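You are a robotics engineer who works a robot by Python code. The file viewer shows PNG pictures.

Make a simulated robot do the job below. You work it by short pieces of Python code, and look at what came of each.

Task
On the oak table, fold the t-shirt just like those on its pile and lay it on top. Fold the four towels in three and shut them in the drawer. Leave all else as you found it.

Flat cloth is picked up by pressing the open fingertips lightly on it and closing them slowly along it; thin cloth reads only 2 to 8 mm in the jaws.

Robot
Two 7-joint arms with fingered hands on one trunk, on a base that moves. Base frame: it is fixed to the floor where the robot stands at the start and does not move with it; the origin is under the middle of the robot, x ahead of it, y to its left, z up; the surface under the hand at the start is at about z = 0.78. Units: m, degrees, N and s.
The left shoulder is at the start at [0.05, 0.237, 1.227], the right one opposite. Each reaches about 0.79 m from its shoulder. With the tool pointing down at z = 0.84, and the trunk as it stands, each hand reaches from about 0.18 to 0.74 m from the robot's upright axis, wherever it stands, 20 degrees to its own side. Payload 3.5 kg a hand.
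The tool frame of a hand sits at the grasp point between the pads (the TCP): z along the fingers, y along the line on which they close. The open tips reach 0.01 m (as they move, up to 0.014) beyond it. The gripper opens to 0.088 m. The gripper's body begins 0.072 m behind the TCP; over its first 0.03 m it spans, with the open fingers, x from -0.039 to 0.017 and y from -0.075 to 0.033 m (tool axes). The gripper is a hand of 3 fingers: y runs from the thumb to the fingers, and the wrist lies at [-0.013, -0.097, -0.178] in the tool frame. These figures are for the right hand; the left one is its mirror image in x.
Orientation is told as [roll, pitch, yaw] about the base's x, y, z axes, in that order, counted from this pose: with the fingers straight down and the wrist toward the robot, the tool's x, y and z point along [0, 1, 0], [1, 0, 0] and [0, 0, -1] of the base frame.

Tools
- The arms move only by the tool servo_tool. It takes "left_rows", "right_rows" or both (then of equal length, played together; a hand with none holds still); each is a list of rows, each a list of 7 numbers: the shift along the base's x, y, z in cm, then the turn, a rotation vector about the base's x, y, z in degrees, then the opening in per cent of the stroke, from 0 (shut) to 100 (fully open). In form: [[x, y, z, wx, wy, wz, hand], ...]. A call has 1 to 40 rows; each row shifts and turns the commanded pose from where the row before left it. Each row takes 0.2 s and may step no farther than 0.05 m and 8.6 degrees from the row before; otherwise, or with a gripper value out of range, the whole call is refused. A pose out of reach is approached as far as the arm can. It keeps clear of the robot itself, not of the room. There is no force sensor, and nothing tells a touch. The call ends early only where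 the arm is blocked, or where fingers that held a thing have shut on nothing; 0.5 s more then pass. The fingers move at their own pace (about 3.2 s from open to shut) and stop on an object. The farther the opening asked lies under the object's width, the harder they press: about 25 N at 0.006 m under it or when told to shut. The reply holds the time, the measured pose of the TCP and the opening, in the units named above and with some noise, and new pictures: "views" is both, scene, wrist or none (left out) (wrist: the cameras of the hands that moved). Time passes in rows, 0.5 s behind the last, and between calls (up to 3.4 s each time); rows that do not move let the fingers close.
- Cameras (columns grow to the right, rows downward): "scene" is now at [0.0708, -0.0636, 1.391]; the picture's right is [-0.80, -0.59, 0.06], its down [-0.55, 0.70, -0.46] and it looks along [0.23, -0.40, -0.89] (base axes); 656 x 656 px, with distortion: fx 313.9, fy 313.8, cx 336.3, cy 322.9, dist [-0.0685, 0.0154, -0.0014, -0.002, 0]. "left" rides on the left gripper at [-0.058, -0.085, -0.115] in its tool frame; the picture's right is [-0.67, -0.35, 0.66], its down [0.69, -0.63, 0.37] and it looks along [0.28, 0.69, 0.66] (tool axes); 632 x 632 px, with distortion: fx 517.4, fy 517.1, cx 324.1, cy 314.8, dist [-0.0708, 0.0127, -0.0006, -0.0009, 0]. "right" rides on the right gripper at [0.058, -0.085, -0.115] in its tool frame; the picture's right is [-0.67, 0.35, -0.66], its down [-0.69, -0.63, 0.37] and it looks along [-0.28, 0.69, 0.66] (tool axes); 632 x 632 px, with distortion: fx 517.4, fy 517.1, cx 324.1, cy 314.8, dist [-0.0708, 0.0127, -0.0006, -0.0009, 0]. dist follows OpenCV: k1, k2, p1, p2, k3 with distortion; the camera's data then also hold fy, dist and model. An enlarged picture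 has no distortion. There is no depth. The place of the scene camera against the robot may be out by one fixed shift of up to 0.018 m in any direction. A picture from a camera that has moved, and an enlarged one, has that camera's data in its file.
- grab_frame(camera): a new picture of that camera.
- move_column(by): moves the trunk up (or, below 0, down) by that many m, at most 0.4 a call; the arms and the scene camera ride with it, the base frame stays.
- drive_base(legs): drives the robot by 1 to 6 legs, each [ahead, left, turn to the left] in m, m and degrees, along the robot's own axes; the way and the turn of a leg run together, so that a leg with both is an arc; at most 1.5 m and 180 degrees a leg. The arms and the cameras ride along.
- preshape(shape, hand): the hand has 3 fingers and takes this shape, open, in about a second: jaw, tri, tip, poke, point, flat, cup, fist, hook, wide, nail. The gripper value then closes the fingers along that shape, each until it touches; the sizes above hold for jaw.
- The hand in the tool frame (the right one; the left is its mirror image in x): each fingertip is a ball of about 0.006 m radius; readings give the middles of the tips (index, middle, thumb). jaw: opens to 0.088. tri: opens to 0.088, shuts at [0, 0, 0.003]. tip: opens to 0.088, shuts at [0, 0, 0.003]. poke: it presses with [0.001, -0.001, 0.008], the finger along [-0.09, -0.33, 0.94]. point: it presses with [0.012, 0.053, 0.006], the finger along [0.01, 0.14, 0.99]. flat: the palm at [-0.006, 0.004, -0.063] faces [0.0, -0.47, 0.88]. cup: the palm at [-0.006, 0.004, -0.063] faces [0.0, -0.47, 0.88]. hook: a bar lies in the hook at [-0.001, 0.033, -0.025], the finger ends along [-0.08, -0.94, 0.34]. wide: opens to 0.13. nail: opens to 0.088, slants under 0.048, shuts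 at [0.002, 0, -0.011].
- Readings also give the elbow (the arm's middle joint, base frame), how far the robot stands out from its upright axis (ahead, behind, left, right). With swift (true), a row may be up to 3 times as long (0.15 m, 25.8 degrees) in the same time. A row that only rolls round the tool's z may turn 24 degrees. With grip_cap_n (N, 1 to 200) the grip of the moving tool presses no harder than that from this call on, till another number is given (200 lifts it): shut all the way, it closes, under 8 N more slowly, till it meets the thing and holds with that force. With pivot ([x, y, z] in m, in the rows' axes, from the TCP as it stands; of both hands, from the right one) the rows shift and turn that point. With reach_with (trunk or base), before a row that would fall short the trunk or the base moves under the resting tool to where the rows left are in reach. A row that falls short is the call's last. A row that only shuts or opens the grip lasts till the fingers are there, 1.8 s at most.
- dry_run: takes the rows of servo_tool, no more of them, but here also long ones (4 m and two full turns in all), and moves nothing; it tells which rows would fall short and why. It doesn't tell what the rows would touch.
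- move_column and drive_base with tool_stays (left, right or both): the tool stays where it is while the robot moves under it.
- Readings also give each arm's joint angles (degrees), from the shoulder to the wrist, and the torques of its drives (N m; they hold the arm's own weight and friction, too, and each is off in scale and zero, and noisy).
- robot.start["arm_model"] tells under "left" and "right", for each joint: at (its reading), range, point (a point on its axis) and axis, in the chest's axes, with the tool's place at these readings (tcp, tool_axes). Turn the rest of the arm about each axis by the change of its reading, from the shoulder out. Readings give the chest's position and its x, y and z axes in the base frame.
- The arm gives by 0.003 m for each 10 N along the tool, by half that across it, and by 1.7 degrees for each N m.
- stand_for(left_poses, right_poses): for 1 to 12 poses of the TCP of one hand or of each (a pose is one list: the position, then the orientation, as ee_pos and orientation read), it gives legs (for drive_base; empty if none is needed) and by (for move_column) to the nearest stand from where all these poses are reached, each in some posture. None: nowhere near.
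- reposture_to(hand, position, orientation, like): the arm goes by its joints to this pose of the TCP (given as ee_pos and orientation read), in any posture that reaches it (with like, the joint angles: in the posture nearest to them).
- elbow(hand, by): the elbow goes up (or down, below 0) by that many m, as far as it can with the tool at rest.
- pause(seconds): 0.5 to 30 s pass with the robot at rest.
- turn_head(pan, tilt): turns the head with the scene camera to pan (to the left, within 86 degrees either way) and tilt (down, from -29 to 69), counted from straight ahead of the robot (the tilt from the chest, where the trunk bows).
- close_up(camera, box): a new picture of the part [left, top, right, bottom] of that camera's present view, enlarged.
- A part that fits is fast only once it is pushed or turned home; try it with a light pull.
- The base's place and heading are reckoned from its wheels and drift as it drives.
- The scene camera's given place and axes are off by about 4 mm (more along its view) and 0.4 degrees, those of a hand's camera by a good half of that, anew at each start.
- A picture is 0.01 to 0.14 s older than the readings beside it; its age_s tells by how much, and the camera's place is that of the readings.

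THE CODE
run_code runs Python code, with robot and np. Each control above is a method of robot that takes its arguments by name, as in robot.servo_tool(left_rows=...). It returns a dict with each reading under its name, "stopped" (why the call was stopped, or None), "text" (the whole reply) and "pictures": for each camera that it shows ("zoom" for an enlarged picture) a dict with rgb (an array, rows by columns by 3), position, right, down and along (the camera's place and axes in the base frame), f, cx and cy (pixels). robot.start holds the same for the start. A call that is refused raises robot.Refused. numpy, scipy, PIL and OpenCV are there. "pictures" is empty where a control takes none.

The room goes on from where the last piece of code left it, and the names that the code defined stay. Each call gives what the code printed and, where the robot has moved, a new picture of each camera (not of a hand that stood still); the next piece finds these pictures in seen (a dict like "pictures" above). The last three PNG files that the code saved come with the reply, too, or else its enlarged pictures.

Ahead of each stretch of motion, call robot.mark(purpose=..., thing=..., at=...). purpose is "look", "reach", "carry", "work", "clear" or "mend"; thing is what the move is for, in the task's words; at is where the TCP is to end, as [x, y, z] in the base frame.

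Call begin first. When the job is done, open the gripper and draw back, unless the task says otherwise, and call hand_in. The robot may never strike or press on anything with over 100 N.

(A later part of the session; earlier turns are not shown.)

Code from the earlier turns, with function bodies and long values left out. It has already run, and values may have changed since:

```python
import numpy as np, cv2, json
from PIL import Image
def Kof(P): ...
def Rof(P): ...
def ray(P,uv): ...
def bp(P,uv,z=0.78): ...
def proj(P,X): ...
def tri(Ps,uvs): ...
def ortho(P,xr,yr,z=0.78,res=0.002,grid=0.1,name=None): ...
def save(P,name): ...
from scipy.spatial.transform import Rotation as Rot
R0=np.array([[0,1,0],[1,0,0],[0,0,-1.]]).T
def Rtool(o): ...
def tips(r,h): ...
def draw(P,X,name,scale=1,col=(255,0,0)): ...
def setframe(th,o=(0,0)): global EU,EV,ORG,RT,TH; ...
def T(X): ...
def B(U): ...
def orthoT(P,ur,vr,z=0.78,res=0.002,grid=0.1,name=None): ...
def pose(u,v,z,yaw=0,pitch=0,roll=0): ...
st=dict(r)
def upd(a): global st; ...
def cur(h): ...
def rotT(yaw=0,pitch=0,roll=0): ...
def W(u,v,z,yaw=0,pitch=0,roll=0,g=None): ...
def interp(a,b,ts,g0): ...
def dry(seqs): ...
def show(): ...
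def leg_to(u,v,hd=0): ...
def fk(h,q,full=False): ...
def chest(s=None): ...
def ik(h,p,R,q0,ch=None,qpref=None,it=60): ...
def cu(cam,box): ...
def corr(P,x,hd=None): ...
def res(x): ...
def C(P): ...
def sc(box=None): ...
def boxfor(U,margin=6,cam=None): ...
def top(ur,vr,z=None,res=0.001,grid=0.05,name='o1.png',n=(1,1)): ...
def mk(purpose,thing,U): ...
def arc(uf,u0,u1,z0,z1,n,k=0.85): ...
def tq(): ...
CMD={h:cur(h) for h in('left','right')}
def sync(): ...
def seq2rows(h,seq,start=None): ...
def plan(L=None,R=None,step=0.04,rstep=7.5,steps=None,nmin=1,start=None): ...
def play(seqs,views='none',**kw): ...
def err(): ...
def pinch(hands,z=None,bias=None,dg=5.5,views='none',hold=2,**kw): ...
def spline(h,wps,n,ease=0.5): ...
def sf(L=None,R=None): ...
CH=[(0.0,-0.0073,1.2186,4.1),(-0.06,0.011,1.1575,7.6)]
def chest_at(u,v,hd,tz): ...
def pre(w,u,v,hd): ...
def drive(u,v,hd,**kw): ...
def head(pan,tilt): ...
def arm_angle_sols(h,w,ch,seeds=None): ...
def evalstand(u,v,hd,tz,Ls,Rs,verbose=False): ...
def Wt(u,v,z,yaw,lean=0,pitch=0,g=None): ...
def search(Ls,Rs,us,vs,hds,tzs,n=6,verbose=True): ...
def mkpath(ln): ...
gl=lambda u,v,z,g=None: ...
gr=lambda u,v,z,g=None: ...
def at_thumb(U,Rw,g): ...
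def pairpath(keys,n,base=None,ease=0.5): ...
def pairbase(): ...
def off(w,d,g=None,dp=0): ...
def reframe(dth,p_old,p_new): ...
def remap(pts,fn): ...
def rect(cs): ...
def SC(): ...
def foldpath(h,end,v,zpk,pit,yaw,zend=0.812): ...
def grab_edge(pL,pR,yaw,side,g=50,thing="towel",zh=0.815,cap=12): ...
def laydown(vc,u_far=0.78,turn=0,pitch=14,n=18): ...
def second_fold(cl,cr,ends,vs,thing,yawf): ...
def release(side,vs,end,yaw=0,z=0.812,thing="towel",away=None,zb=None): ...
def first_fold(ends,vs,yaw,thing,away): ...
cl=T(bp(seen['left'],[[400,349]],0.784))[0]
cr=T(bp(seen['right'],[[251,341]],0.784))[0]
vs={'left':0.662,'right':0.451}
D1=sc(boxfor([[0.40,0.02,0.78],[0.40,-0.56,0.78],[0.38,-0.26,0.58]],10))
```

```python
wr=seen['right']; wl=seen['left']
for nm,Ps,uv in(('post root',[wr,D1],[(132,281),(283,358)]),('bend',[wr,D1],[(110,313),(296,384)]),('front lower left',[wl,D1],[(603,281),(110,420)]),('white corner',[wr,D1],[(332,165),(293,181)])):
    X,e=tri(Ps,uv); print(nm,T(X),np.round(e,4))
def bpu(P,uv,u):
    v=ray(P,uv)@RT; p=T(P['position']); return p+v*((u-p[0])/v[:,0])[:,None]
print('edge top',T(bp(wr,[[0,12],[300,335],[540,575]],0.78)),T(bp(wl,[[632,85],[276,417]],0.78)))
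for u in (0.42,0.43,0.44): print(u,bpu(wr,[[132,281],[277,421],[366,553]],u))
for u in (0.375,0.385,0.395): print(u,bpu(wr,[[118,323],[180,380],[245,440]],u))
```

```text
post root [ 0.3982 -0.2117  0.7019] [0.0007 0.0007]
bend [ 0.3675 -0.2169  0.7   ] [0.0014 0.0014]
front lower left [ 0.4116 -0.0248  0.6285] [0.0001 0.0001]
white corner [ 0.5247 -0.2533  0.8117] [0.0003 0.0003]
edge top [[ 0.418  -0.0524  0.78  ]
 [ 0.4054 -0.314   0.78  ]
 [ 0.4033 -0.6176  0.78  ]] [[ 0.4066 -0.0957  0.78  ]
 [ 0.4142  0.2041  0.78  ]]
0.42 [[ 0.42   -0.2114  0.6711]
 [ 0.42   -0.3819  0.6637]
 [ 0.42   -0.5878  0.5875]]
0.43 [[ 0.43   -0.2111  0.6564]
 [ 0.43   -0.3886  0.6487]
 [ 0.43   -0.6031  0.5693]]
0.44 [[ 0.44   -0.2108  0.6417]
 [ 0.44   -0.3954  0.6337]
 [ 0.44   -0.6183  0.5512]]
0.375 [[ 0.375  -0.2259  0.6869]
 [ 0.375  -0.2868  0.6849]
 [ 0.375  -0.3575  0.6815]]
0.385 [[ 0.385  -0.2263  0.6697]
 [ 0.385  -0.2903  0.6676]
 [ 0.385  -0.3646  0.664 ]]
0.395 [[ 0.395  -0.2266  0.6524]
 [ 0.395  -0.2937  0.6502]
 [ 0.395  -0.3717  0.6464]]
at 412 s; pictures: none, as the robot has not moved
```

```python
reframe(-0.75,(0.406,-0.29),(0.415,-0.29))
WH=wr
upd(robot.move_column(by=-0.11)); sync(); show()
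s=plan(L=[W(0.36,0.08,0.89,0,-10)],R=[W(0.315,-0.29,0.725,0,-48,g=45)],step=0.03)
if dry(s):
    a=play(s,views='wrist'); show()
```

```text
left T [0.283  0.0827 0.8033] rpy [-0.1  0.2  1.2] w 0.0433 elbow [0.117 0.355 0.884] q [39.6, 48.3, -40.4, 143.3, 69.3, -130.4, 117.0]
right T [ 0.2712 -0.2787  0.7792] rpy [-0.1  3.2  1. ] w 0.0436 elbow [ 0.086 -0.561  0.931] q [33.1, 63.7, -39.4, 144.5, 62.6, -108.3, 106.3]
base [-0.1158 -0.077 ] 0.6 chest [-0.0776 -0.0759  1.0729] bow 13.7 travel [-0.156, 0.299] out [0.46, 0.24, 0.5, 0.56] clock 413.8
dry(7): every row is in reach
left T [0.3606 0.0787 0.8882] rpy [-0.1 -9.9  0.2] w 0.0433 elbow [0.168 0.342 0.923] q [52.3, 48.0, -33.5, 137.0, 73.2, -129.6, 111.1]
right T [ 0.3158 -0.2899  0.724 ] rpy [  0.2 -47.8   0.2] w 0.04 elbow [-0.087 -0.498  0.829] q [-3.1, 40.3, -34.9, 122.8, -54.1, -52.7, 107.1]
base [-0.1158 -0.077 ] 0.6 chest [-0.0777 -0.0757  1.0735] bow 13.6 travel [-0.156, 0.299] out [0.53, 0.24, 0.49, 0.5] clock 416.4
at 416 s; pictures: scene, right, left
```

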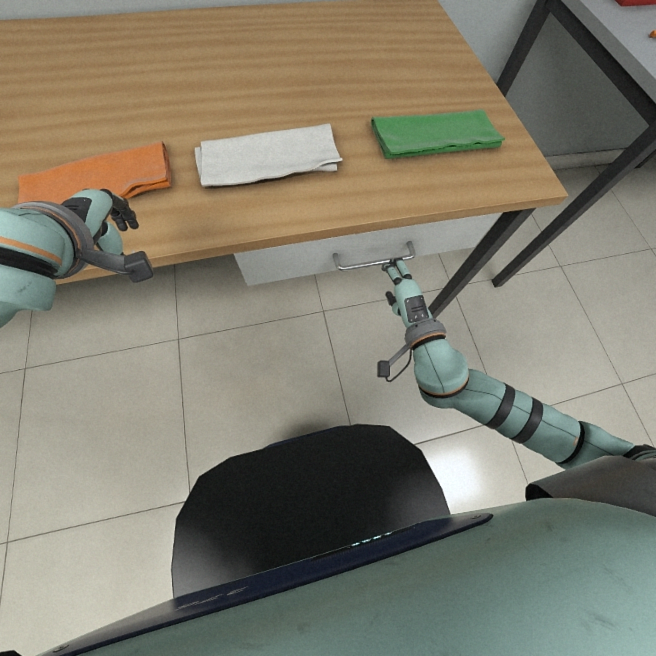

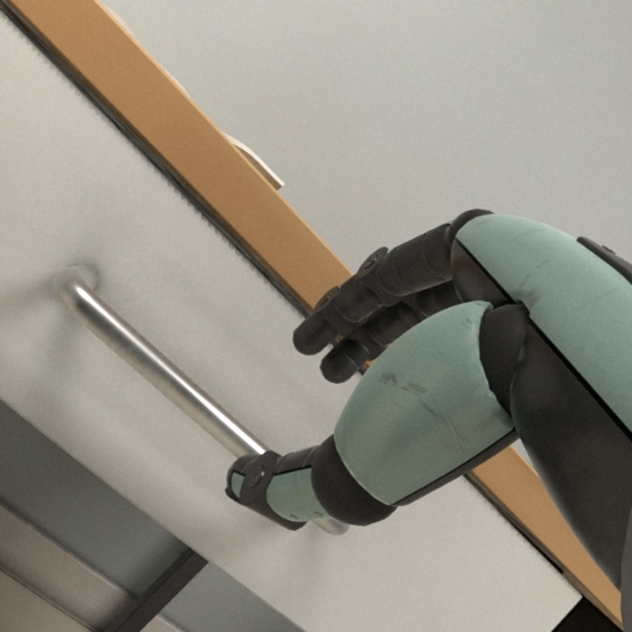

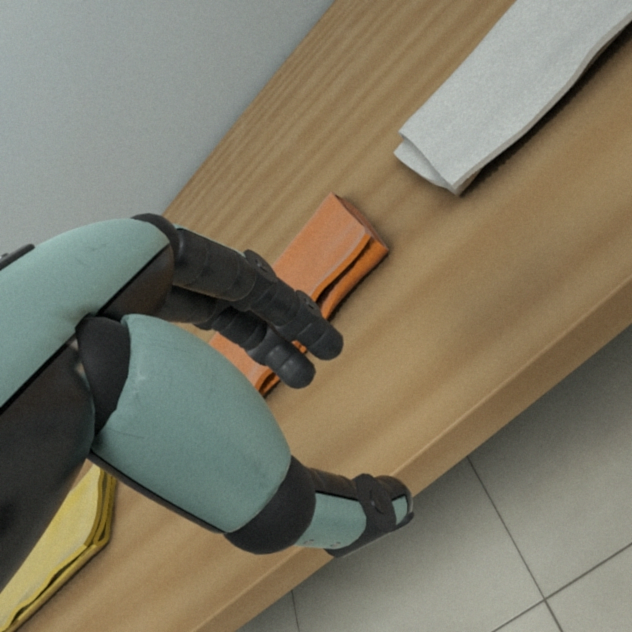

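```python
w2=seen['right']
def line2(Pa,uva,Pb,uvb):
    A=[];b=[]
    for P,uv in((Pa,uva),(Pb,uvb)):
        r_=ray(P,uv)@RT; n=np.cross(r_[0],r_[1]); n/=np.linalg.norm(n); A.append(n); b.append(n@T(P['position']))
    A=np.array(A); b=np.array(b)
    return [np.r_[np.linalg.solve(A[:,[0,2]],b-A[:,1]*v),v] for v in(-0.23,-0.29,-0.35)]
print('bar (u,z,v)',line2(WH,[[128,334],[240,436]],w2,[[130,348],[245,447]]))
print('root',T(tri([WH,w2],[(132,281),(76,283)])[0]))
print('lower edge',line2(WH,[[0,213],[360,549]],w2,[[0,400],[305,630]]))
print('top edge',line2(WH,[[0,72],[420,505]],w2,[[0,8],[540,555]]))
```

```text
bar (u,z,v) [array([ 0.3798,  0.6909, -0.23  ]), array([ 0.3795,  0.6909, -0.29  ]), array([ 0.3792,  0.6908, -0.35  ])]
root [ 0.4164 -0.2119  0.6882]
lower edge [array([ 0.4156,  0.6275, -0.23  ]), array([ 0.4143,  0.6277, -0.29  ]), array([ 0.413,  0.628, -0.35 ])]
top edge [array([ 0.4136,  0.7489, -0.23  ]), array([ 0.4123,  0.7484, -0.29  ]), array([ 0.411 ,  0.7478, -0.35  ])]
at 416 s; pictures: none, as the robot has not moved
```

```python
hp=lambda u,g=None,z=0.687: W(u,-0.29,z,0,-48,g=g)
s1=plan(R=[W(0.362,-0.29,0.706,0,-48,g=36),hp(0.384,36)],steps=[0.02,0.008])
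ok=dry(plan(R=[hp(0.384,0),hp(0.20),hp(0.12)],step=0.03,start=s1))
if dry(s1):
    play(s1,grip_cap_n=30); err()
    play(plan(R=[hp(0.384,0)],nmin=8)); err(); print(st['right_fingertips'])
```

```text
dry(18): every row is in reach
dry(7): every row is in reach
left cmd [0.36 0.08 0.89] meas-cmd mm [ 0.8 -1.2 -1.9] deg [-0.1  0.1  0.1] w 0.0433 tq [10.89, 5.07, 5.61, 0.65] tipz [0.8897 0.8906 0.8809]
right cmd [ 0.384 -0.29   0.687] meas-cmd mm [ 0.5 -0.2 -0.8] deg [0.1 0.2 0.3] w 0.0304 tq [4.07, 2.49, 2.24, 4.98] tipz [0.7009 0.7006 0.6678]
left cmd [0.36 0.08 0.89] meas-cmd mm [ 1.5 -1.6 -2. ] deg [-0.   0.1  0.1] w 0.0433 tq [10.9, 5.1, 5.54, 0.54] tipz [0.8896 0.8905 0.8808]
right cmd [ 0.384 -0.29   0.687] meas-cmd mm [ 2.  -0.5 -4.7] deg [0.1 0.2 0.3] w 0.0066 tq [10.3, 2.62, 5.6, 10.49] tipz [0.6827 0.6835 0.6791]
[[0.0047, 0.0021, 0.0017], [-0.0073, 0.0017, 0.0], [0.0003, -0.0041, 0.0003]]
at 421 s; pictures: scene, right
```

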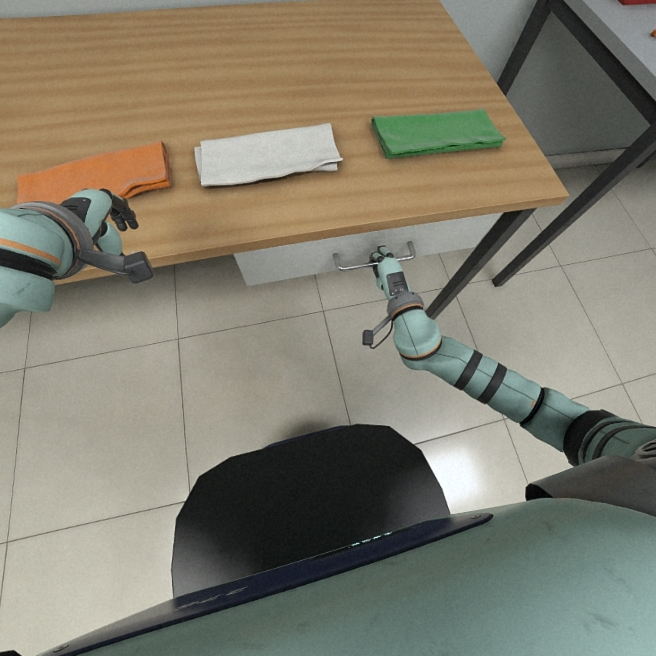

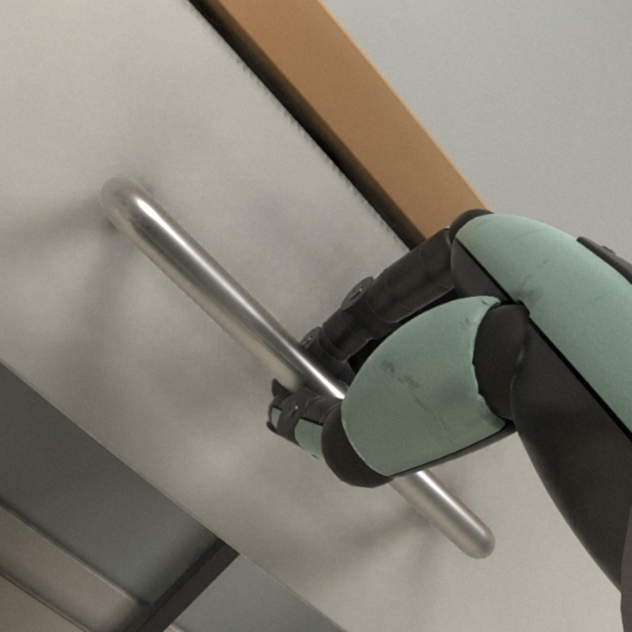

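```python
mk("work","drawer",[0.145,-0.29,0.68])
play(plan(R=[hp(0.385,0,0.680),hp(0.36,0,0.680)],steps=[0.005,0.008])); err()
if abs(T(cur('right')[0])[0]-0.36)<0.008:
    play({'right':spline('right',[[0.25,-0.29,0.68,0,-48],[0.145,-0.29,0.68,0,-48]],14,ease=0.6)}); err(); show()
```

```text
left cmd [0.36 0.08 0.89] meas-cmd mm [ 1.1 -1.1 -2.3] deg [-0.1  0.1  0.1] w 0.0433 tq [11.59, 4.95, 5.58, 0.42] tipz [0.8893 0.8902 0.8805]
right cmd [ 0.36 -0.29  0.68] meas-cmd mm [ 1.6  0.2 -1.1] deg [0.3 0.2 0.3] w 0.0033 tq [3.99, 2.75, 2.94, 5.92] tipz [0.6799 0.6808 0.678 ]
clock: 425.1
left_ee_pos: [0.3505, -0.0503, 0.8878]
left_orientation: [-0.1, -9.9, -22.7]
left_width: 0.0433
left_shape: jaw
left_fingertips: [[-0.0053, 0.0276, 0.0032], [0.009, 0.0283, 0.0024], [0.0001, -0.0286, 0.0023]]
left_joint angles: [52.3, 48.0, -33.5, 137.0, 73.3, -129.6, 111.1]
left_joint torques: [10.99, 4.87, 5.34, 0.61, -0.41, -0.36, 0.13]
left_elbow: [0.275, 0.267, 0.923]
right_ee_pos: [0.0638, -0.3284, 0.6786]
right_orientation: [0.3, -47.8, -22.7]
right_width: 0.0024
right_shape: jaw
right_fingertips: [[0.0047, 0.0032, 0.002], [-0.0077, 0.002, 0.0001], [0.0002, 0.0001, -0.0003]]
right_joint angles: [-17.9, 40.8, -42.3, 120.0, -79.5, -58.7, 128.7]
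right_joint torques: [-2.61, 3.02, 1.87, 5.96, -0.71, -1.26, 0.01]
right_elbow: [-0.356, -0.377, 0.856]
right hand out of reach, approached as far as the arm can: row 10 (row 10: the arm would meet the robot's body; short by 0.01 m and 0.0 degrees)
right joints allow a turn about the tool's z of: [70.0, 0.0]
trunk travel left (down, up): [-0.156, 0.299]
robot x, y, heading: [-0.1496, -0.0088, -22.3]
stands out: [0.53, 0.24, 0.49, 0.5]
chest position: [-0.1134, -0.0223, 1.0732]
chest axes: [[0.8989, -0.369, -0.2364], [0.3798, 0.9251, -0.0001], [0.2187, -0.0896, 0.9717]]
head pan, tilt: [-14.9, 55.0]
left cmd [0.3612 0.079  0.8878] meas-cmd mm [0. 0. 0.] deg [0. 0. 0.] w 0.0433 tq [10.99, 4.87, 5.34, 0.61] tipz [0.8894 0.8903 0.8806]
right cmd [ 0.205  -0.2886  0.6786] meas-cmd mm [0. 0. 0.] deg [0. 0. 0.] w 0.0024 tq [-2.61, 3.02, 1.87, 5.96] tipz [0.6796 0.68   0.6789]
left T [0.3612 0.079  0.8878] rpy [-0.1 -9.9  0.2] w 0.0433 elbow [0.168 0.342 0.923] q [52.3, 48.0, -33.5, 137.0, 73.3, -129.6, 111.1]
right T [ 0.205  -0.2886  0.6786] rpy [  0.3 -47.8   0.2] w 0.0024 elbow [-0.163 -0.496  0.856] q [-17.9, 40.8, -42.3, 120.0, -79.5, -58.7, 128.7]
base [-0.1158 -0.077 ] 0.6 chest [-0.0772 -0.0754  1.0732] bow 13.7 travel [-0.156, 0.299] out [0.53, 0.24, 0.49, 0.5] clock 425.1
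at 425 s; pictures: scene, right
```

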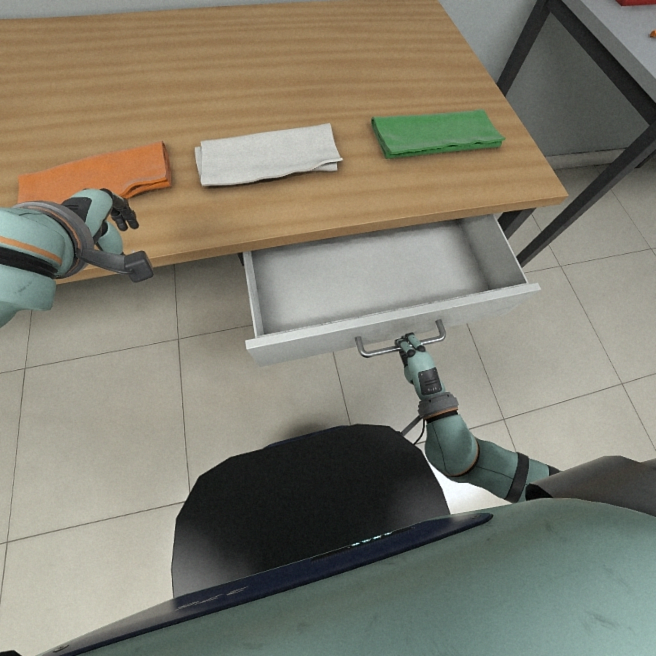

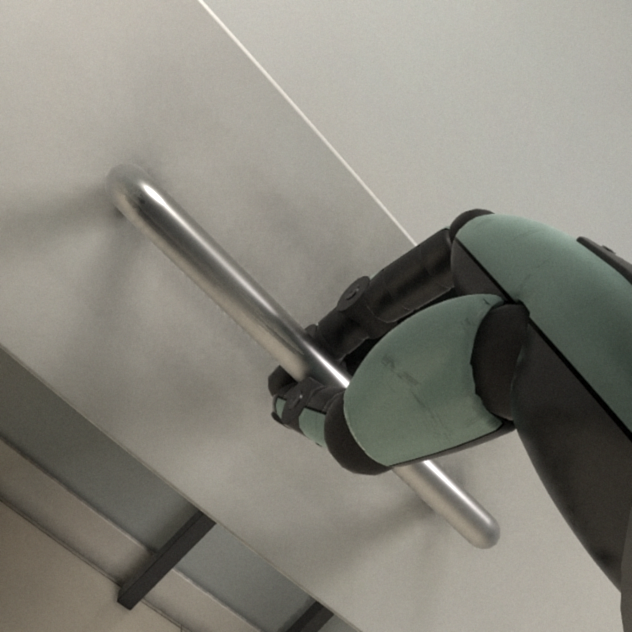

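```python
D2=sc([225,150,555,480]); save(D2,'z1.png')
save(sc([430,195,550,315]),'z2.png')
a1=orthoT(D2,(0.15,0.65),(-0.65,0.05),z=0.64,res=0.001,grid=0.05); a2=orthoT(D2,(0.15,0.65),(-0.65,0.05),z=0.748,res=0.001,grid=0.05)
Image.fromarray(np.vstack([a1,a2])).save('o1.png')
```

```text
at 425 s; pictures: z1.png, z2.png, o1.png
```

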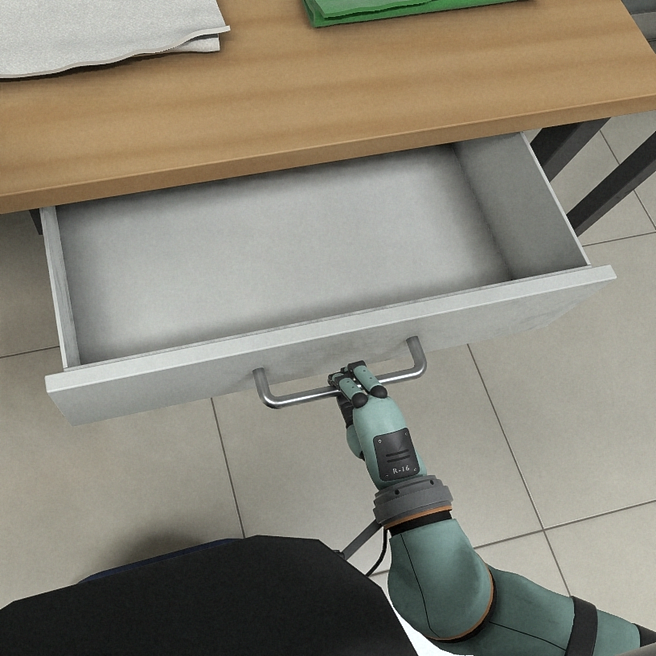

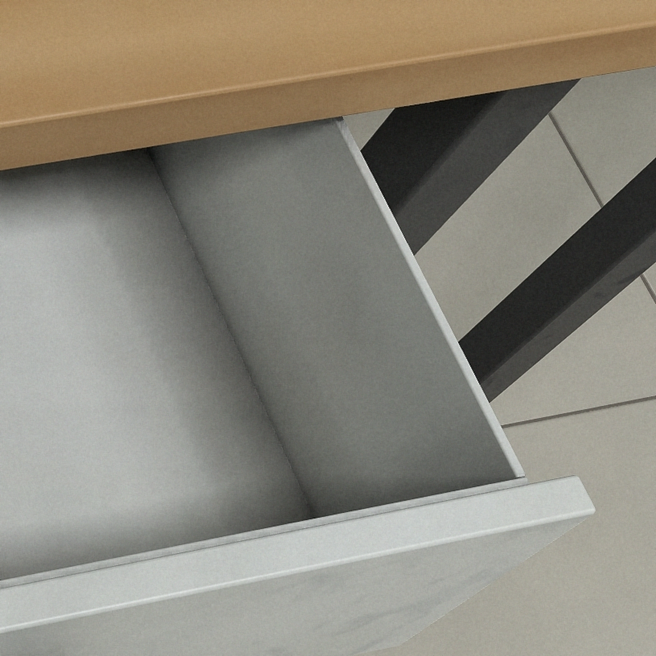

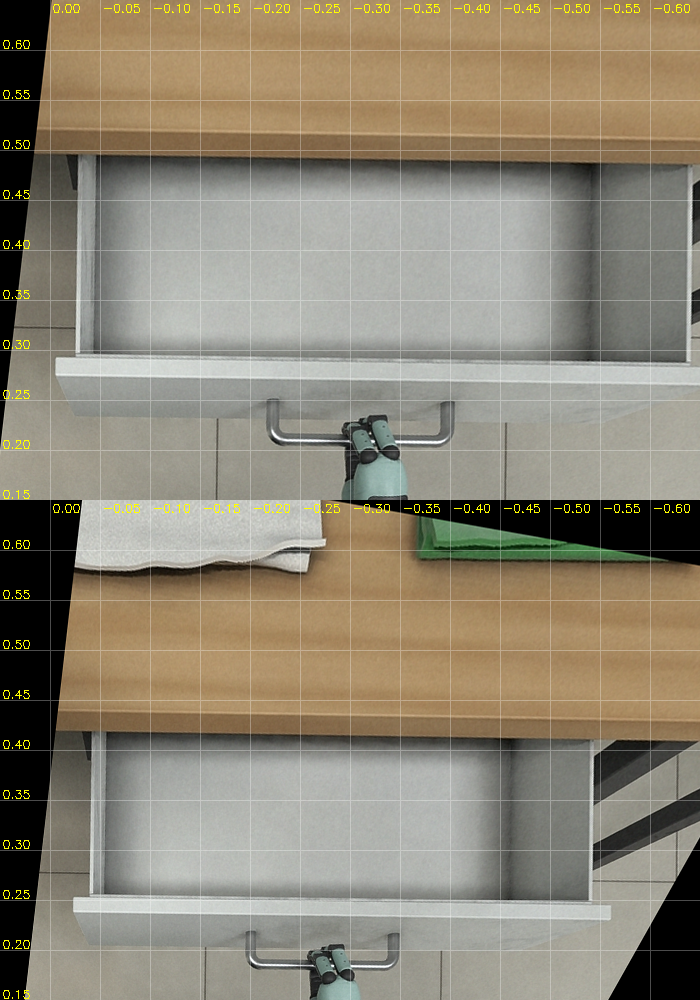

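```python
sync()
a=upd(robot.drive_base(legs=[leg_to(-0.20,-0.06,0.6)],tool_stays='right')); sync(); show()
u0,v0,z0=T(CMD['right'][0]); Rh=CMD['right'][1]
for du in (0.025,0.05,0.072,0.092):
    a=play(plan(R=[(B([u0-du,v0,z0]),Rh,0)],step=0.008))
    e=T(cur('right')[0])-[u0-du,v0,z0]; print(du,(e*1000).round(1),st['right_width'],st['right_joint torques'][:4])
    if e[0]>0.0045 or a.get('stopped') or 'short' in a['text']: break
```

```text
left T [0.2765 0.0959 0.8876] rpy [-0.1 -9.9  0.2] w 0.0433 elbow [0.083 0.358 0.922] q [52.3, 48.0, -33.5, 137.0, 73.2, -129.6, 111.1]
right T [ 0.2039 -0.2897  0.6781] rpy [  0.2 -47.7   0.2] w 0.0022 elbow [-0.193 -0.482  0.835] q [-7.2, 40.6, -36.5, 115.4, -68.6, -51.6, 122.2]
base [-0.2043 -0.0625] 0.6 chest [-0.1617 -0.0587  1.0733] bow 13.7 travel [-0.156, 0.299] out [0.53, 0.25, 0.49, 0.5] clock 427.5
0.025 [0.2 0.5 0. ] 0.0022 [-0.6, 3.31, 1.76, 5.11]
0.05 [0.6 0.6 0.1] 0.0022 [-1.41, 2.75, 2.08, 5.16]
0.072 [0.7 0.7 0.1] 0.0022 [-1.96, 3.33, 2.22, 4.98]
clock: 431.4
left_ee_pos: [0.2787, -0.0015, 0.888]
left_orientation: [-0.1, -9.9, -22.6]
left_width: 0.0433
left_shape: jaw
left_fingertips: [[-0.0053, 0.0276, 0.0032], [0.009, 0.0283, 0.0024], [0.0001, -0.0286, 0.0023]]
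left_joint angles: [52.3, 48.0, -33.5, 137.0, 73.3, -129.6, 111.1]
left_joint torques: [11.27, 4.85, 5.63, 0.26, -0.43, -0.33, 0.08]
left_elbow: [0.204, 0.315, 0.923]
right_ee_pos: [-0.0144, -0.2957, 0.6782]
right_orientation: [0.3, -47.8, -22.7]
right_width: 0.0022
right_shape: jaw
right_fingertips: [[0.0047, 0.0032, 0.002], [-0.0077, 0.002, 0.0001], [0.0002, 0.0001, -0.0003]]
right_joint angles: [-19.5, 42.5, -39.7, 119.9, -80.8, -57.2, 131.5]
right_joint torques: [-2.2, 3.13, 1.8, 5.02, -0.68, -1.3, 0.04]
right_elbow: [-0.434, -0.334, 0.865]
right hand out of reach, approached as far as the arm can: row 3 (row 3: the arm would meet the robot's body; short by 0.007 m and 0.0 degrees)
right joints allow a turn about the tool's z of: [80.0, -280.0]
trunk travel left (down, up): [-0.156, 0.299]
robot x, y, heading: [-0.2253, 0.0388, -22.3]
stands out: [0.53, 0.25, 0.49, 0.5]
chest position: [-0.1851, 0.0262, 1.0733]
chest axes: [[0.8992, -0.3685, -0.236], [0.3792, 0.9253, -0.0002], [0.2184, -0.0893, 0.9718]]
head pan, tilt: [-14.9, 55.0]
0.092 [8.3 0.9 0.1] 0.0022 [-2.2, 3.13, 1.8, 5.02]
at 431 s; pictures: scene, right, left
```

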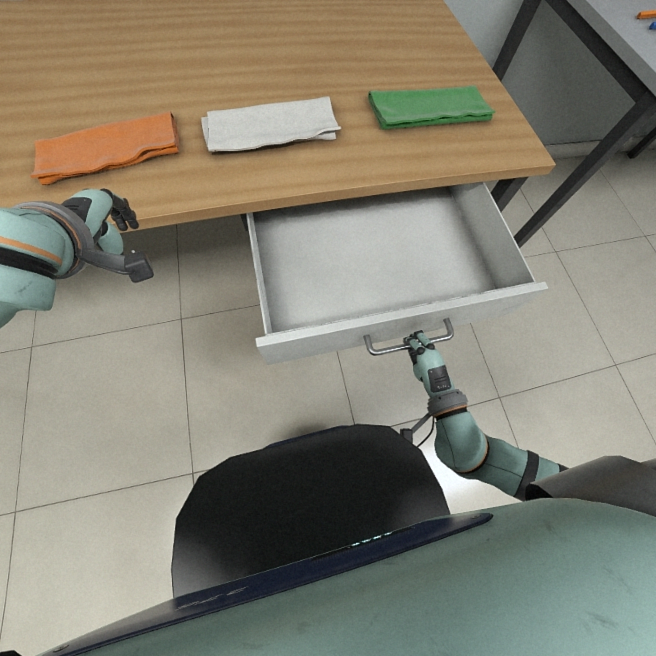

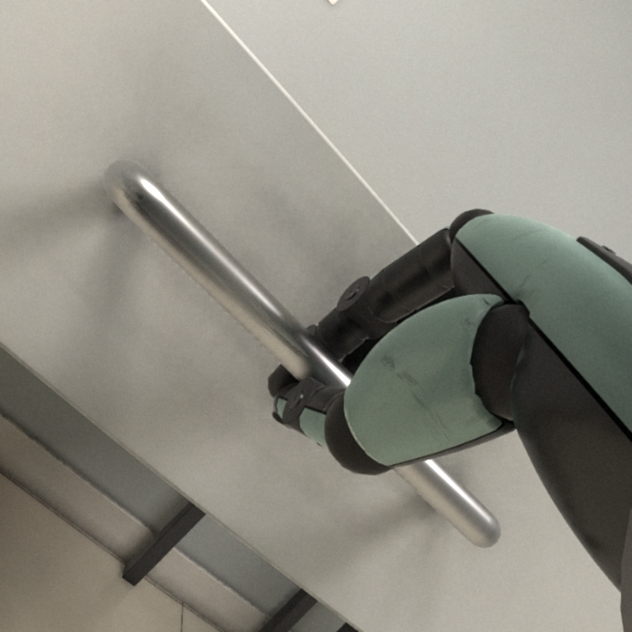

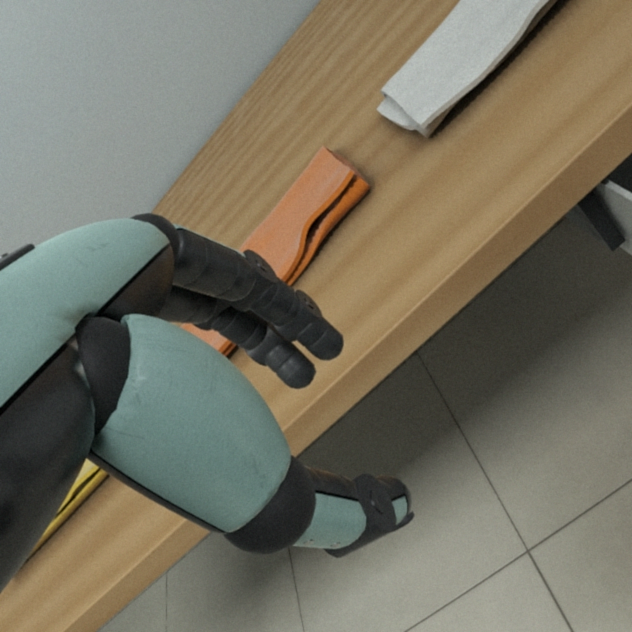

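```python
sync(); p0,Rh=CMD['right']; Rm=Rh.as_matrix()@R0
barT=np.array([0,0.004,-0.0125]); bar=T(p0+Rm@barT); print(bar)
def on_bar(u,pit,g=0):
    R_=Rot.from_rotvec(EV*np.radians(pit+48))*Rh; return (B([u,bar[1],bar[2]])-R_.as_matrix()@R0@barT,R_,g)
for pit in (-35,-25):
    seq=[on_bar(bar[0]-0.045*t,-48+(pit+48)*min(1,t*1.6)) for t in np.arange(1,7)/6]
    if dry({'right':seq}): break
else: seq=None
if seq:
    for part in (seq[:3],seq[3:]):
        a=play({'right':part}); e=T(cur('right')[0])-T(CMD['right'][0]); print((e*1000).round(1),st['right_width'],st['right_joint torques'][:4])
        if e[0]>0.0045 or a.get('stopped') or 'short' in a['text']: break
    show()
```

```text
[ 0.1136 -0.2889  0.6896]
dry(6): every row is in reach
[ 0.1 -0.5 -0.5] 0.0015 [-3.68, 3.23, 1.11, 5.39]
[ 0.1 -0.5 -0.6] 0.0013 [-3.96, 2.69, 0.89, 5.17]
left T [0.2762 0.0961 0.888 ] rpy [-0.1 -9.9  0.2] w 0.0433 elbow [0.084 0.359 0.922] q [52.4, 48.0, -33.4, 137.1, 73.5, -129.8, 111.3]
right T [ 0.0726 -0.2894  0.6764] rpy [  0.3 -35.    0.1] w 0.0013 elbow [-0.278 -0.498  0.896] q [-27.0, 46.2, -39.3, 129.9, -66.1, -54.4, 116.5]
base [-0.204  -0.0625] 0.6 chest [-0.1619 -0.0587  1.0726] bow 13.7 travel [-0.156, 0.299] out [0.53, 0.25, 0.49, 0.51] clock 433.5
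at 433 s; pictures: scene, right
```

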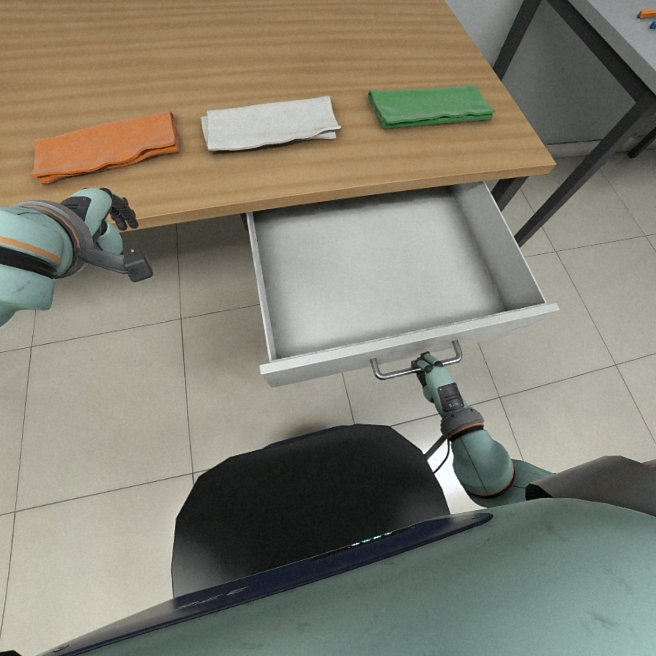

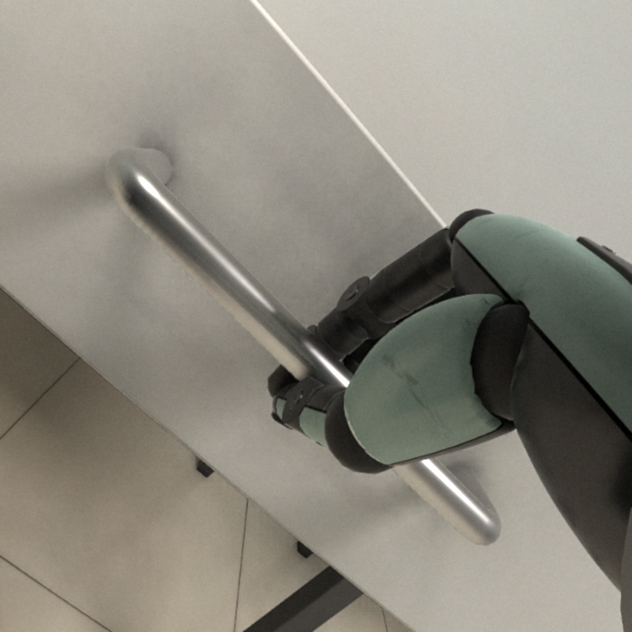

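```python
import inspect
show()
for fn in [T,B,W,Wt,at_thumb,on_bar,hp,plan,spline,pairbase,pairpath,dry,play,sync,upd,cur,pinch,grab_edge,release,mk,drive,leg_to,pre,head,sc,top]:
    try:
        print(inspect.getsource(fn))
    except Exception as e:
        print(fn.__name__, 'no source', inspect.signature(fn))
P=sc()
save(P,'s.png')
```

```text
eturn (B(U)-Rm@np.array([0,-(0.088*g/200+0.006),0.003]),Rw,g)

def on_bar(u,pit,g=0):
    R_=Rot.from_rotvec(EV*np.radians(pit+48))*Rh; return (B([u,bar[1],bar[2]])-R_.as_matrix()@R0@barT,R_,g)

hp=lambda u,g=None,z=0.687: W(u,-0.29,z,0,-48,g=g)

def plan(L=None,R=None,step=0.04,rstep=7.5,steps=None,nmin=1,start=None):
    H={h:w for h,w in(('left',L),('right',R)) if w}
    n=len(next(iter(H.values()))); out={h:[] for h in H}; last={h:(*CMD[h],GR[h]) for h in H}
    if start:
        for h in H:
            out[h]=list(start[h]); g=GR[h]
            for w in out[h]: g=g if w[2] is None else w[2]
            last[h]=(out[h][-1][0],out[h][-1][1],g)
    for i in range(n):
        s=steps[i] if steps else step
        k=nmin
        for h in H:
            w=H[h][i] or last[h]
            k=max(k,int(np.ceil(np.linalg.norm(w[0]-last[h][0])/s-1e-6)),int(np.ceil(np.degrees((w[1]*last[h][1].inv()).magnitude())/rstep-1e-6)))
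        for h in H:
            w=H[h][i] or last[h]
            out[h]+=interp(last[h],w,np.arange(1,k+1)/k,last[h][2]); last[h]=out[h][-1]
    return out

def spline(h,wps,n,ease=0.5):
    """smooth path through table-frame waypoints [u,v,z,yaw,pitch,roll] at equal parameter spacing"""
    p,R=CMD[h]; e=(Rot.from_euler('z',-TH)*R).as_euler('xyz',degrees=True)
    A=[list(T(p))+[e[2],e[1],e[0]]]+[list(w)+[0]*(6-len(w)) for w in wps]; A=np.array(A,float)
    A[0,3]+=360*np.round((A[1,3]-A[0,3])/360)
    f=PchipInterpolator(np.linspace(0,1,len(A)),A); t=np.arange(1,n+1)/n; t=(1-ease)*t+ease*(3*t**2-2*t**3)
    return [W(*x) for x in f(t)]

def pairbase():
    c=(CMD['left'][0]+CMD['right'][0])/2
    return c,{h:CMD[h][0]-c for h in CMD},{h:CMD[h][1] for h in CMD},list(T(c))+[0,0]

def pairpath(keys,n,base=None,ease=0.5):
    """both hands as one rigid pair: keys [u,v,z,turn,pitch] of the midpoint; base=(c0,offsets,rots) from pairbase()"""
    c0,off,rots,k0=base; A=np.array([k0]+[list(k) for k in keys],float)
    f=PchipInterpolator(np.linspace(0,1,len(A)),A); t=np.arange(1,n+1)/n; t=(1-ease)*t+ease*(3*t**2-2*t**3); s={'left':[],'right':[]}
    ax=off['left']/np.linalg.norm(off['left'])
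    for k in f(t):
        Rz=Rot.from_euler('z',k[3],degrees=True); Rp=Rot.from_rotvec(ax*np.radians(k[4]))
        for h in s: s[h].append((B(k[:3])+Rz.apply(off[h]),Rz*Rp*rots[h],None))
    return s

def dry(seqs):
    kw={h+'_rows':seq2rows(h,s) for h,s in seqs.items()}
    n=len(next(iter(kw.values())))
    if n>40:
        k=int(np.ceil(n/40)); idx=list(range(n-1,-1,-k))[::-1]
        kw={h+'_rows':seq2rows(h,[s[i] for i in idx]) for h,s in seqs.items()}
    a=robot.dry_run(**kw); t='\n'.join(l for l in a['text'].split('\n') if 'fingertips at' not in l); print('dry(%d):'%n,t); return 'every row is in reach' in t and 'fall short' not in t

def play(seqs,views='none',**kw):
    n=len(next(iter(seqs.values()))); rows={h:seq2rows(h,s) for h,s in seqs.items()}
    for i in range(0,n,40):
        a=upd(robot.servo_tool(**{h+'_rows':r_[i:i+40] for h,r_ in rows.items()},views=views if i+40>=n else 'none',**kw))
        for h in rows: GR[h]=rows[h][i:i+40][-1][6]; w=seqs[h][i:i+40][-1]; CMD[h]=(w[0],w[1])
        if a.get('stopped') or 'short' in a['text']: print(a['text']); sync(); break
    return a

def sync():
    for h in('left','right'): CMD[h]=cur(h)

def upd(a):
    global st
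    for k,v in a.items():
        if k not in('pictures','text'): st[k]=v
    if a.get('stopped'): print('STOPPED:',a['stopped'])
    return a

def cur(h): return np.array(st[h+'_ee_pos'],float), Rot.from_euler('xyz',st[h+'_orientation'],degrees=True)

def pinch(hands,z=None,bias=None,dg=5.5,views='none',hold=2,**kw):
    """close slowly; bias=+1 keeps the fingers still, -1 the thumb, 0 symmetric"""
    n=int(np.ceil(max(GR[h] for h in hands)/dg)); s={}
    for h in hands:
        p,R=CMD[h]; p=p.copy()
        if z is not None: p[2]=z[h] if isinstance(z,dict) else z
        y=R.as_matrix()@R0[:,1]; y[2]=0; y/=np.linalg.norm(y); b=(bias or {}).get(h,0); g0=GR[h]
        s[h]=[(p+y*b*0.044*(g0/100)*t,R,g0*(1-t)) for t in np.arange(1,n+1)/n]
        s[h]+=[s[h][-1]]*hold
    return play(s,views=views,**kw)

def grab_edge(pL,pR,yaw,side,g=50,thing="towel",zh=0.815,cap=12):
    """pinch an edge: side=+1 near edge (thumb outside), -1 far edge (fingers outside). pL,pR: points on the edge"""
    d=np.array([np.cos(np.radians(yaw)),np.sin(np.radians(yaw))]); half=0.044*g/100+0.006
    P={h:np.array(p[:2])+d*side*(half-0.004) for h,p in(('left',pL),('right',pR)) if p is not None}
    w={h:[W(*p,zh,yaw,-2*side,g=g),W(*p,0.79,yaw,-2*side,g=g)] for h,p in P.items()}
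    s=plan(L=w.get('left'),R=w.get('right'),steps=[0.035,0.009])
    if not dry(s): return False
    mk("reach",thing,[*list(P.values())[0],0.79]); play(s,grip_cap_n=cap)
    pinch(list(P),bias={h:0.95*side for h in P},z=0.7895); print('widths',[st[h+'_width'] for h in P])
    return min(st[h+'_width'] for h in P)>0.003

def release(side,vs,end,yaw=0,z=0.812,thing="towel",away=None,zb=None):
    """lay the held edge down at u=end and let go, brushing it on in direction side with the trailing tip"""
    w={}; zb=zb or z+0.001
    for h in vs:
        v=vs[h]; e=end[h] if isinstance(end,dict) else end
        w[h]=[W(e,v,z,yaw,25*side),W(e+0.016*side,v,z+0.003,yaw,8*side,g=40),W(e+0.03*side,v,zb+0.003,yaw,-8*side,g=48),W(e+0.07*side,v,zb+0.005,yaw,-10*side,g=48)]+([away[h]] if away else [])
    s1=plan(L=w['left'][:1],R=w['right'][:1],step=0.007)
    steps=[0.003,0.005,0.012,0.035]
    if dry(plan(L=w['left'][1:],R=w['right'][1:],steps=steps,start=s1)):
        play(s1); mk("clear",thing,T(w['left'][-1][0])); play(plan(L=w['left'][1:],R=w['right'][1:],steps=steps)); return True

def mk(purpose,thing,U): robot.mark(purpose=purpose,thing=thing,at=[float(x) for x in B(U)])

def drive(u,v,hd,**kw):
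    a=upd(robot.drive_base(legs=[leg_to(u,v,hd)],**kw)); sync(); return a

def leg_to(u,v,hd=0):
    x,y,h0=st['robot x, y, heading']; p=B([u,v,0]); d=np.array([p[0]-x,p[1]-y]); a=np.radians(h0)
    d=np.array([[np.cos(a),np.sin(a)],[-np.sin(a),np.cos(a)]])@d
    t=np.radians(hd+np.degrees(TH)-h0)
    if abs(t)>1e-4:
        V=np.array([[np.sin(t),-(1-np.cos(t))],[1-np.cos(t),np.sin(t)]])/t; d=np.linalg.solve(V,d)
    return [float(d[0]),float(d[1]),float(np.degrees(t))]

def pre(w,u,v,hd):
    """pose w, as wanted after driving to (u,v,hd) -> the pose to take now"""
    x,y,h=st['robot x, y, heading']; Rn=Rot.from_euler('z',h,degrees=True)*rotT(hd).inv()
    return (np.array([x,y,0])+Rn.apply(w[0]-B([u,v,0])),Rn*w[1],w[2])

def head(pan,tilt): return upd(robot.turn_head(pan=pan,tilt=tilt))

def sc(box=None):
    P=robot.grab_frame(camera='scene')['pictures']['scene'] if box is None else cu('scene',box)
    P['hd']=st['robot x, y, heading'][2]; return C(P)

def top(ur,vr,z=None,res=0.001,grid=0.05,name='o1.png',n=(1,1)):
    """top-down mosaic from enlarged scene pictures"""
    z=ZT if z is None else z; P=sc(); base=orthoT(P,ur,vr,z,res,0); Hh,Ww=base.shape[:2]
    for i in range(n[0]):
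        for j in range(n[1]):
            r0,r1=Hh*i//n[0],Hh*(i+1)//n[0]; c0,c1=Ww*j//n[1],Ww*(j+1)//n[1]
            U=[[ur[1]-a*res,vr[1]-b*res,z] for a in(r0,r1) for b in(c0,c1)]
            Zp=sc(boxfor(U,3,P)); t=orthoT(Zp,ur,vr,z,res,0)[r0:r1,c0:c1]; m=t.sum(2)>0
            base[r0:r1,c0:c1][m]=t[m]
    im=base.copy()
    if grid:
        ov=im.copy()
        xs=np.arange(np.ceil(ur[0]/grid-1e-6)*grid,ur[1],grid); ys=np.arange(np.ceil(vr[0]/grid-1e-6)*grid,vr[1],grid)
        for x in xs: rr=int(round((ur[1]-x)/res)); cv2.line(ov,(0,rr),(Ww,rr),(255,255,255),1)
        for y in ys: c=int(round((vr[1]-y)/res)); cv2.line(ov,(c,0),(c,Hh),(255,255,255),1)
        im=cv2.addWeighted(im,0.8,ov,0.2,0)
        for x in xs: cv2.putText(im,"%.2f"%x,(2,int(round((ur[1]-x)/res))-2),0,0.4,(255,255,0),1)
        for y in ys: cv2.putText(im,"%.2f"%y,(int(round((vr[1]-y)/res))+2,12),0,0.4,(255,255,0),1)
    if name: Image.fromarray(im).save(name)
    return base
at 433 s; pictures: s.png
```

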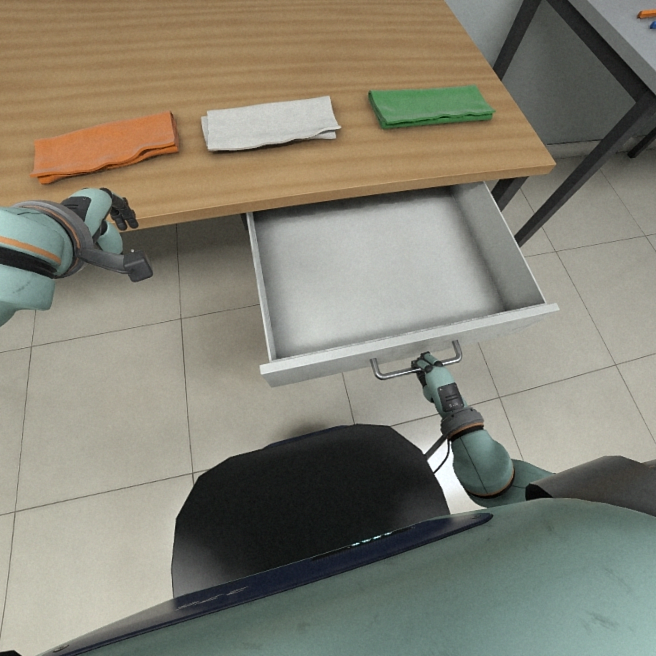

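```python
show()
b=top((0.05,0.75),(-0.7,0.4),z=0.795,res=0.001,n=(2,3))
```

```text
left T [0.2762 0.0961 0.888 ] rpy [-0.1 -9.9  0.2] w 0.0433 elbow [0.084 0.359 0.922] q [52.4, 48.0, -33.4, 137.1, 73.5, -129.8, 111.3]
right T [ 0.0726 -0.2894  0.6764] rpy [  0.3 -35.    0.1] w 0.0013 elbow [-0.278 -0.498  0.896] q [-27.0, 46.2, -39.3, 129.9, -66.1, -54.4, 116.5]
base [-0.204  -0.0625] 0.6 chest [-0.1619 -0.0587  1.0726] bow 13.7 travel [-0.156, 0.299] out [0.53, 0.25, 0.49, 0.51] clock 433.5
at 433 s; pictures: o1.png
```

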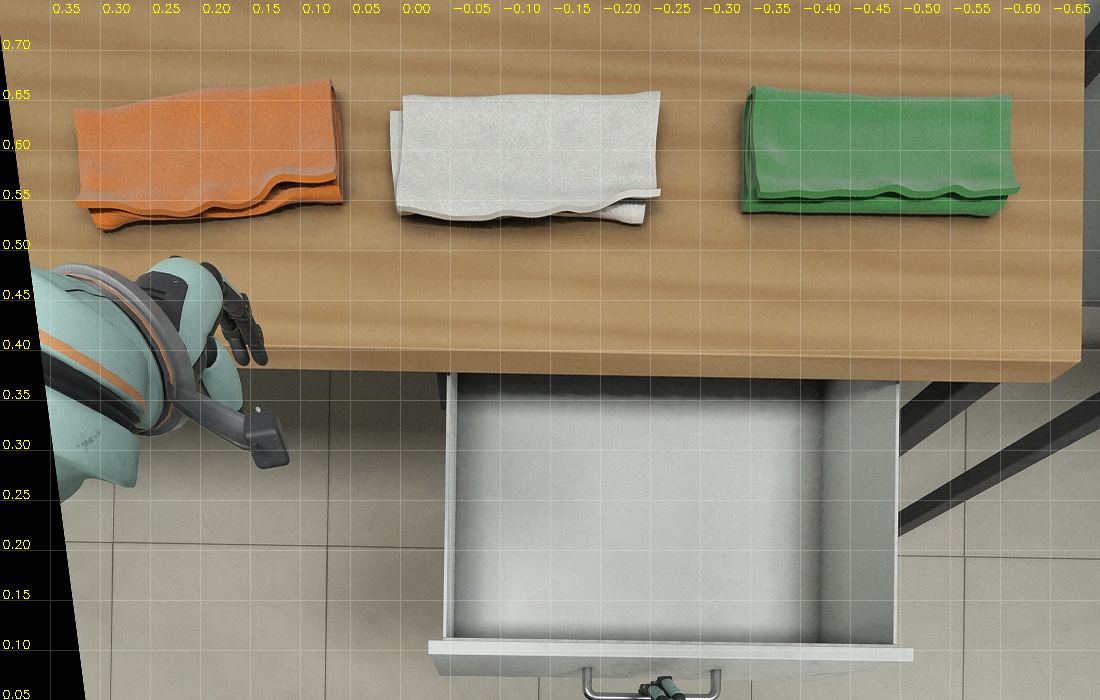

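```python
import time
t0=time.time()
def poses(vg,vd,ug=0.56):
    Ls=[W(ug,vg+0.085,0.79,0,-15),W(ug,vg+0.085,0.92,0,-20),W(0.36,vd+0.085,0.78,0,-25),W(0.31,vd+0.085,0.655,0,-8)]
    Rs=[W(ug,vg-0.085,0.79,0,-15),W(ug,vg-0.085,0.92,0,-20),W(0.36,vd-0.085,0.78,0,-25),W(0.31,vd-0.085,0.655,0,-8)]
    return Ls,Rs
Ls,Rs=poses(-0.125,-0.293)
o=search(Ls,Rs,[-0.2,-0.15,-0.11],[-0.2],[0],[-0.05,-0.1,-0.14,-0.18])
print(time.time()-t0)
print(st.keys())
```

```text
[(32, -0.11, -0.2, 0, -0.05), (26, -0.15, -0.2, 0, -0.1), (26, -0.2, -0.2, 0, -0.14), (19, -0.11, -0.2, 0, -0.1), (17, -0.15, -0.2, 0, -0.14), (13, -0.2, -0.2, 0, -0.18)]
left [ 0.56 -0.04  0.79] [ 60.  34. -66.  66.  28. -51.  85.] elbow [0.2  0.14 1.03] 56
left [ 0.56 -0.04  0.92] [ 67.  45. -63.  86.  39. -66.  89.] elbow [0.21 0.18 1.09] 60
left [ 0.36 -0.21  0.78] [  49.   20.  -79.   97.   13. -102.  126.] elbow [0.16 0.08 0.95] 43
left [ 0.31 -0.21  0.66] [ 43.  15. -82.  81.  16. -85. 122.] elbow [0.13 0.06 0.93] 38
right [ 0.56 -0.21  0.79] [ 70.  12. -73.  47.  29. -55.  94.] elbow [ 0.23 -0.41  1.04] 35
right [ 0.56 -0.21  0.92] [ 77.  24. -70.  71.  39. -74.  99.] elbow [ 0.25 -0.46  1.09] 47
right [ 0.36 -0.38  0.78] [ 15.  39. -43. 114.  -5. -67.  88.] elbow [ 0.01 -0.61  0.92] 32
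right [ 0.31 -0.38  0.66] [ 13.  34. -47.  98.   2. -61.  84.] elbow [-0.   -0.59  0.91] 48
0.4416768550872803
dict_keys(['stopped', 'text', 'clock', 'left_ee_pos', 'left_orientation', 'left_width', 'left_shape', 'left_fingertips', 'left_joint angles', 'left_joint torques', 'left_elbow', 'right_ee_pos', 'right_orientation', 'right_width', 'right_shape', 'right_fingertips', 'right_joint angles', 'right_joint torques', 'right_elbow', 'trunk travel left (down, up)', 'robot x, y, heading', 'stands out', 'chest position', 'chest axes', 'head pan, tilt', 'pictures', "left joints allow a turn about the tool's z of", "right joints allow a turn about the tool's z of", 'stopped in row 4 (left hand)', 'stopped in row 9 (left hand)', 'right hand out of reach, approached as far as the arm can'])
at 433 s; pictures: none, as the robot has not moved
```

```python
print(sorted(CH))
def poses2(vg,vd,ug=0.56):
    Ls,Rs=poses(vg,vd,ug)
    Ls+=[W(0.2,vd+0.085,0.655,0,12)];Rs+=[W(0.2,vd-0.085,0.655,0,12)]
    return Ls,Rs
Ls,Rs=poses2(-0.125,-0.293)
o=search(Ls,Rs,[-0.22,-0.19,-0.16,-0.13],[-0.2,-0.25,-0.29],[0],[-0.05,-0.08,-0.11,-0.138],n=10)
print(); evalstand(-0.2,-0.25,0,-0.138,Ls,Rs,True)
P=sc(); Zp=sc(boxfor([[0.5,0.04,0.78],[0.7,0.04,0.8],[0.5,-0.28,0.78],[0.7,-0.28,0.8]],3,P)); save(Zp,'z.png')
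```

```text
[(-0.22, 0.0821, 0.9813, 21.6), (-0.128, 0.046, 1.0852, 12.9), (-0.06, 0.011, 1.1575, 7.6), (0.0, -0.0073, 1.2186, 4.1)]
[(28, -0.13, -0.2, 0, -0.08), (27, -0.13, -0.25, 0, -0.08), (25, -0.13, -0.2, 0, -0.05), (25, -0.13, -0.29, 0, -0.11), (25, -0.16, -0.25, 0, -0.11), (24, -0.16, -0.2, 0, -0.11), (23, -0.16, -0.2, 0, -0.08), (22, -0.13, -0.25, 0, -0.11), (22, -0.16, -0.29, 0, -0.138), (22, -0.19, -0.2, 0, -0.138)]
left [ 0.56 -0.04  0.79] [ 65.  37. -65.  69.  33. -54.  83.] elbow [0.2  0.14 1.01] 59
left [ 0.56 -0.04  0.92] [ 72.  47. -62.  86.  44. -68.  87.] elbow [0.21 0.18 1.07] 60
left [ 0.36 -0.21  0.78] [  55.   22.  -77.  101.   19. -106.  126.] elbow [0.17 0.09 0.94] 45
left [ 0.31 -0.21  0.66] [ 48.  18. -81.  87.  21. -91. 122.] elbow [0.14 0.07 0.9 ] 41
left [ 0.2  -0.21  0.66] [  48.   20.  -84.  101.   46. -102.  128.] elbow [0.14 0.09 0.91] 43
right [ 0.56 -0.21  0.79] [ 74.  15. -72.  51.  33. -59.  93.] elbow [ 0.23 -0.42  1.02] 38
right [ 0.56 -0.21  0.92] [ 82.  26. -68.  72.  43. -76.  97.] elbow [ 0.25 -0.46  1.07] 49
right [ 0.36 -0.38  0.78] [ 20.  41. -42. 118.   2. -73.  88.] elbow [ 0.02 -0.62  0.9 ] 28
right [ 0.31 -0.38  0.66] [ 33.  47. -68. 105.  11. -71. 108.] elbow [ 0.07 -0.62  0.93] 41
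right [ 0.2  -0.38  0.66] [ 14.  44. -51. 118.  33. -86.  89.] elbow [-0.01 -0.63  0.9 ] 28

left [ 0.56 -0.04  0.79] [ 75.  42. -60.  62.  47. -50.  66.] elbow [0.17 0.1  0.98] 52
left [ 0.56 -0.04  0.92] [ 82.  51. -57.  75.  55. -62.  69.] elbow [0.17 0.13 1.04] 65
left [ 0.36 -0.21  0.78] [  64.   35.  -70.  109.   28. -102.  119.] elbow [0.14 0.09 0.92] 37
left [ 0.31 -0.21  0.66] [ 57.  31. -74.  99.  31. -92. 116.] elbow [0.12 0.08 0.88] 34
left [ 0.2  -0.21  0.66] [  58.   33.  -77.  112.   57. -105.  125.] elbow [0.12 0.09 0.89] 34
right [ 0.56 -0.21  0.79] [ 94.  -3. -70.  11.  48. -44.  70.] elbow [ 0.17 -0.35  1.01] 1
right [ 0.56 -0.21  0.92] [ 99.  14. -66.  46.  50. -68.  84.] elbow [ 0.2  -0.43  1.05] 36
right [ 0.36 -0.38  0.78] [ 56.  50. -64. 118.  23. -91. 113.] elbow [ 0.1  -0.66  0.93] 28
right [ 0.31 -0.38  0.66] [ 50.  45. -69. 107.  27. -82. 109.] elbow [ 0.08 -0.65  0.89] 39
right [ 0.2  -0.38  0.66] [ 52.  50. -74. 121.  52. -95. 116.] elbow [ 0.08 -0.67  0.91] 25
at 433 s; pictures: z.png
```

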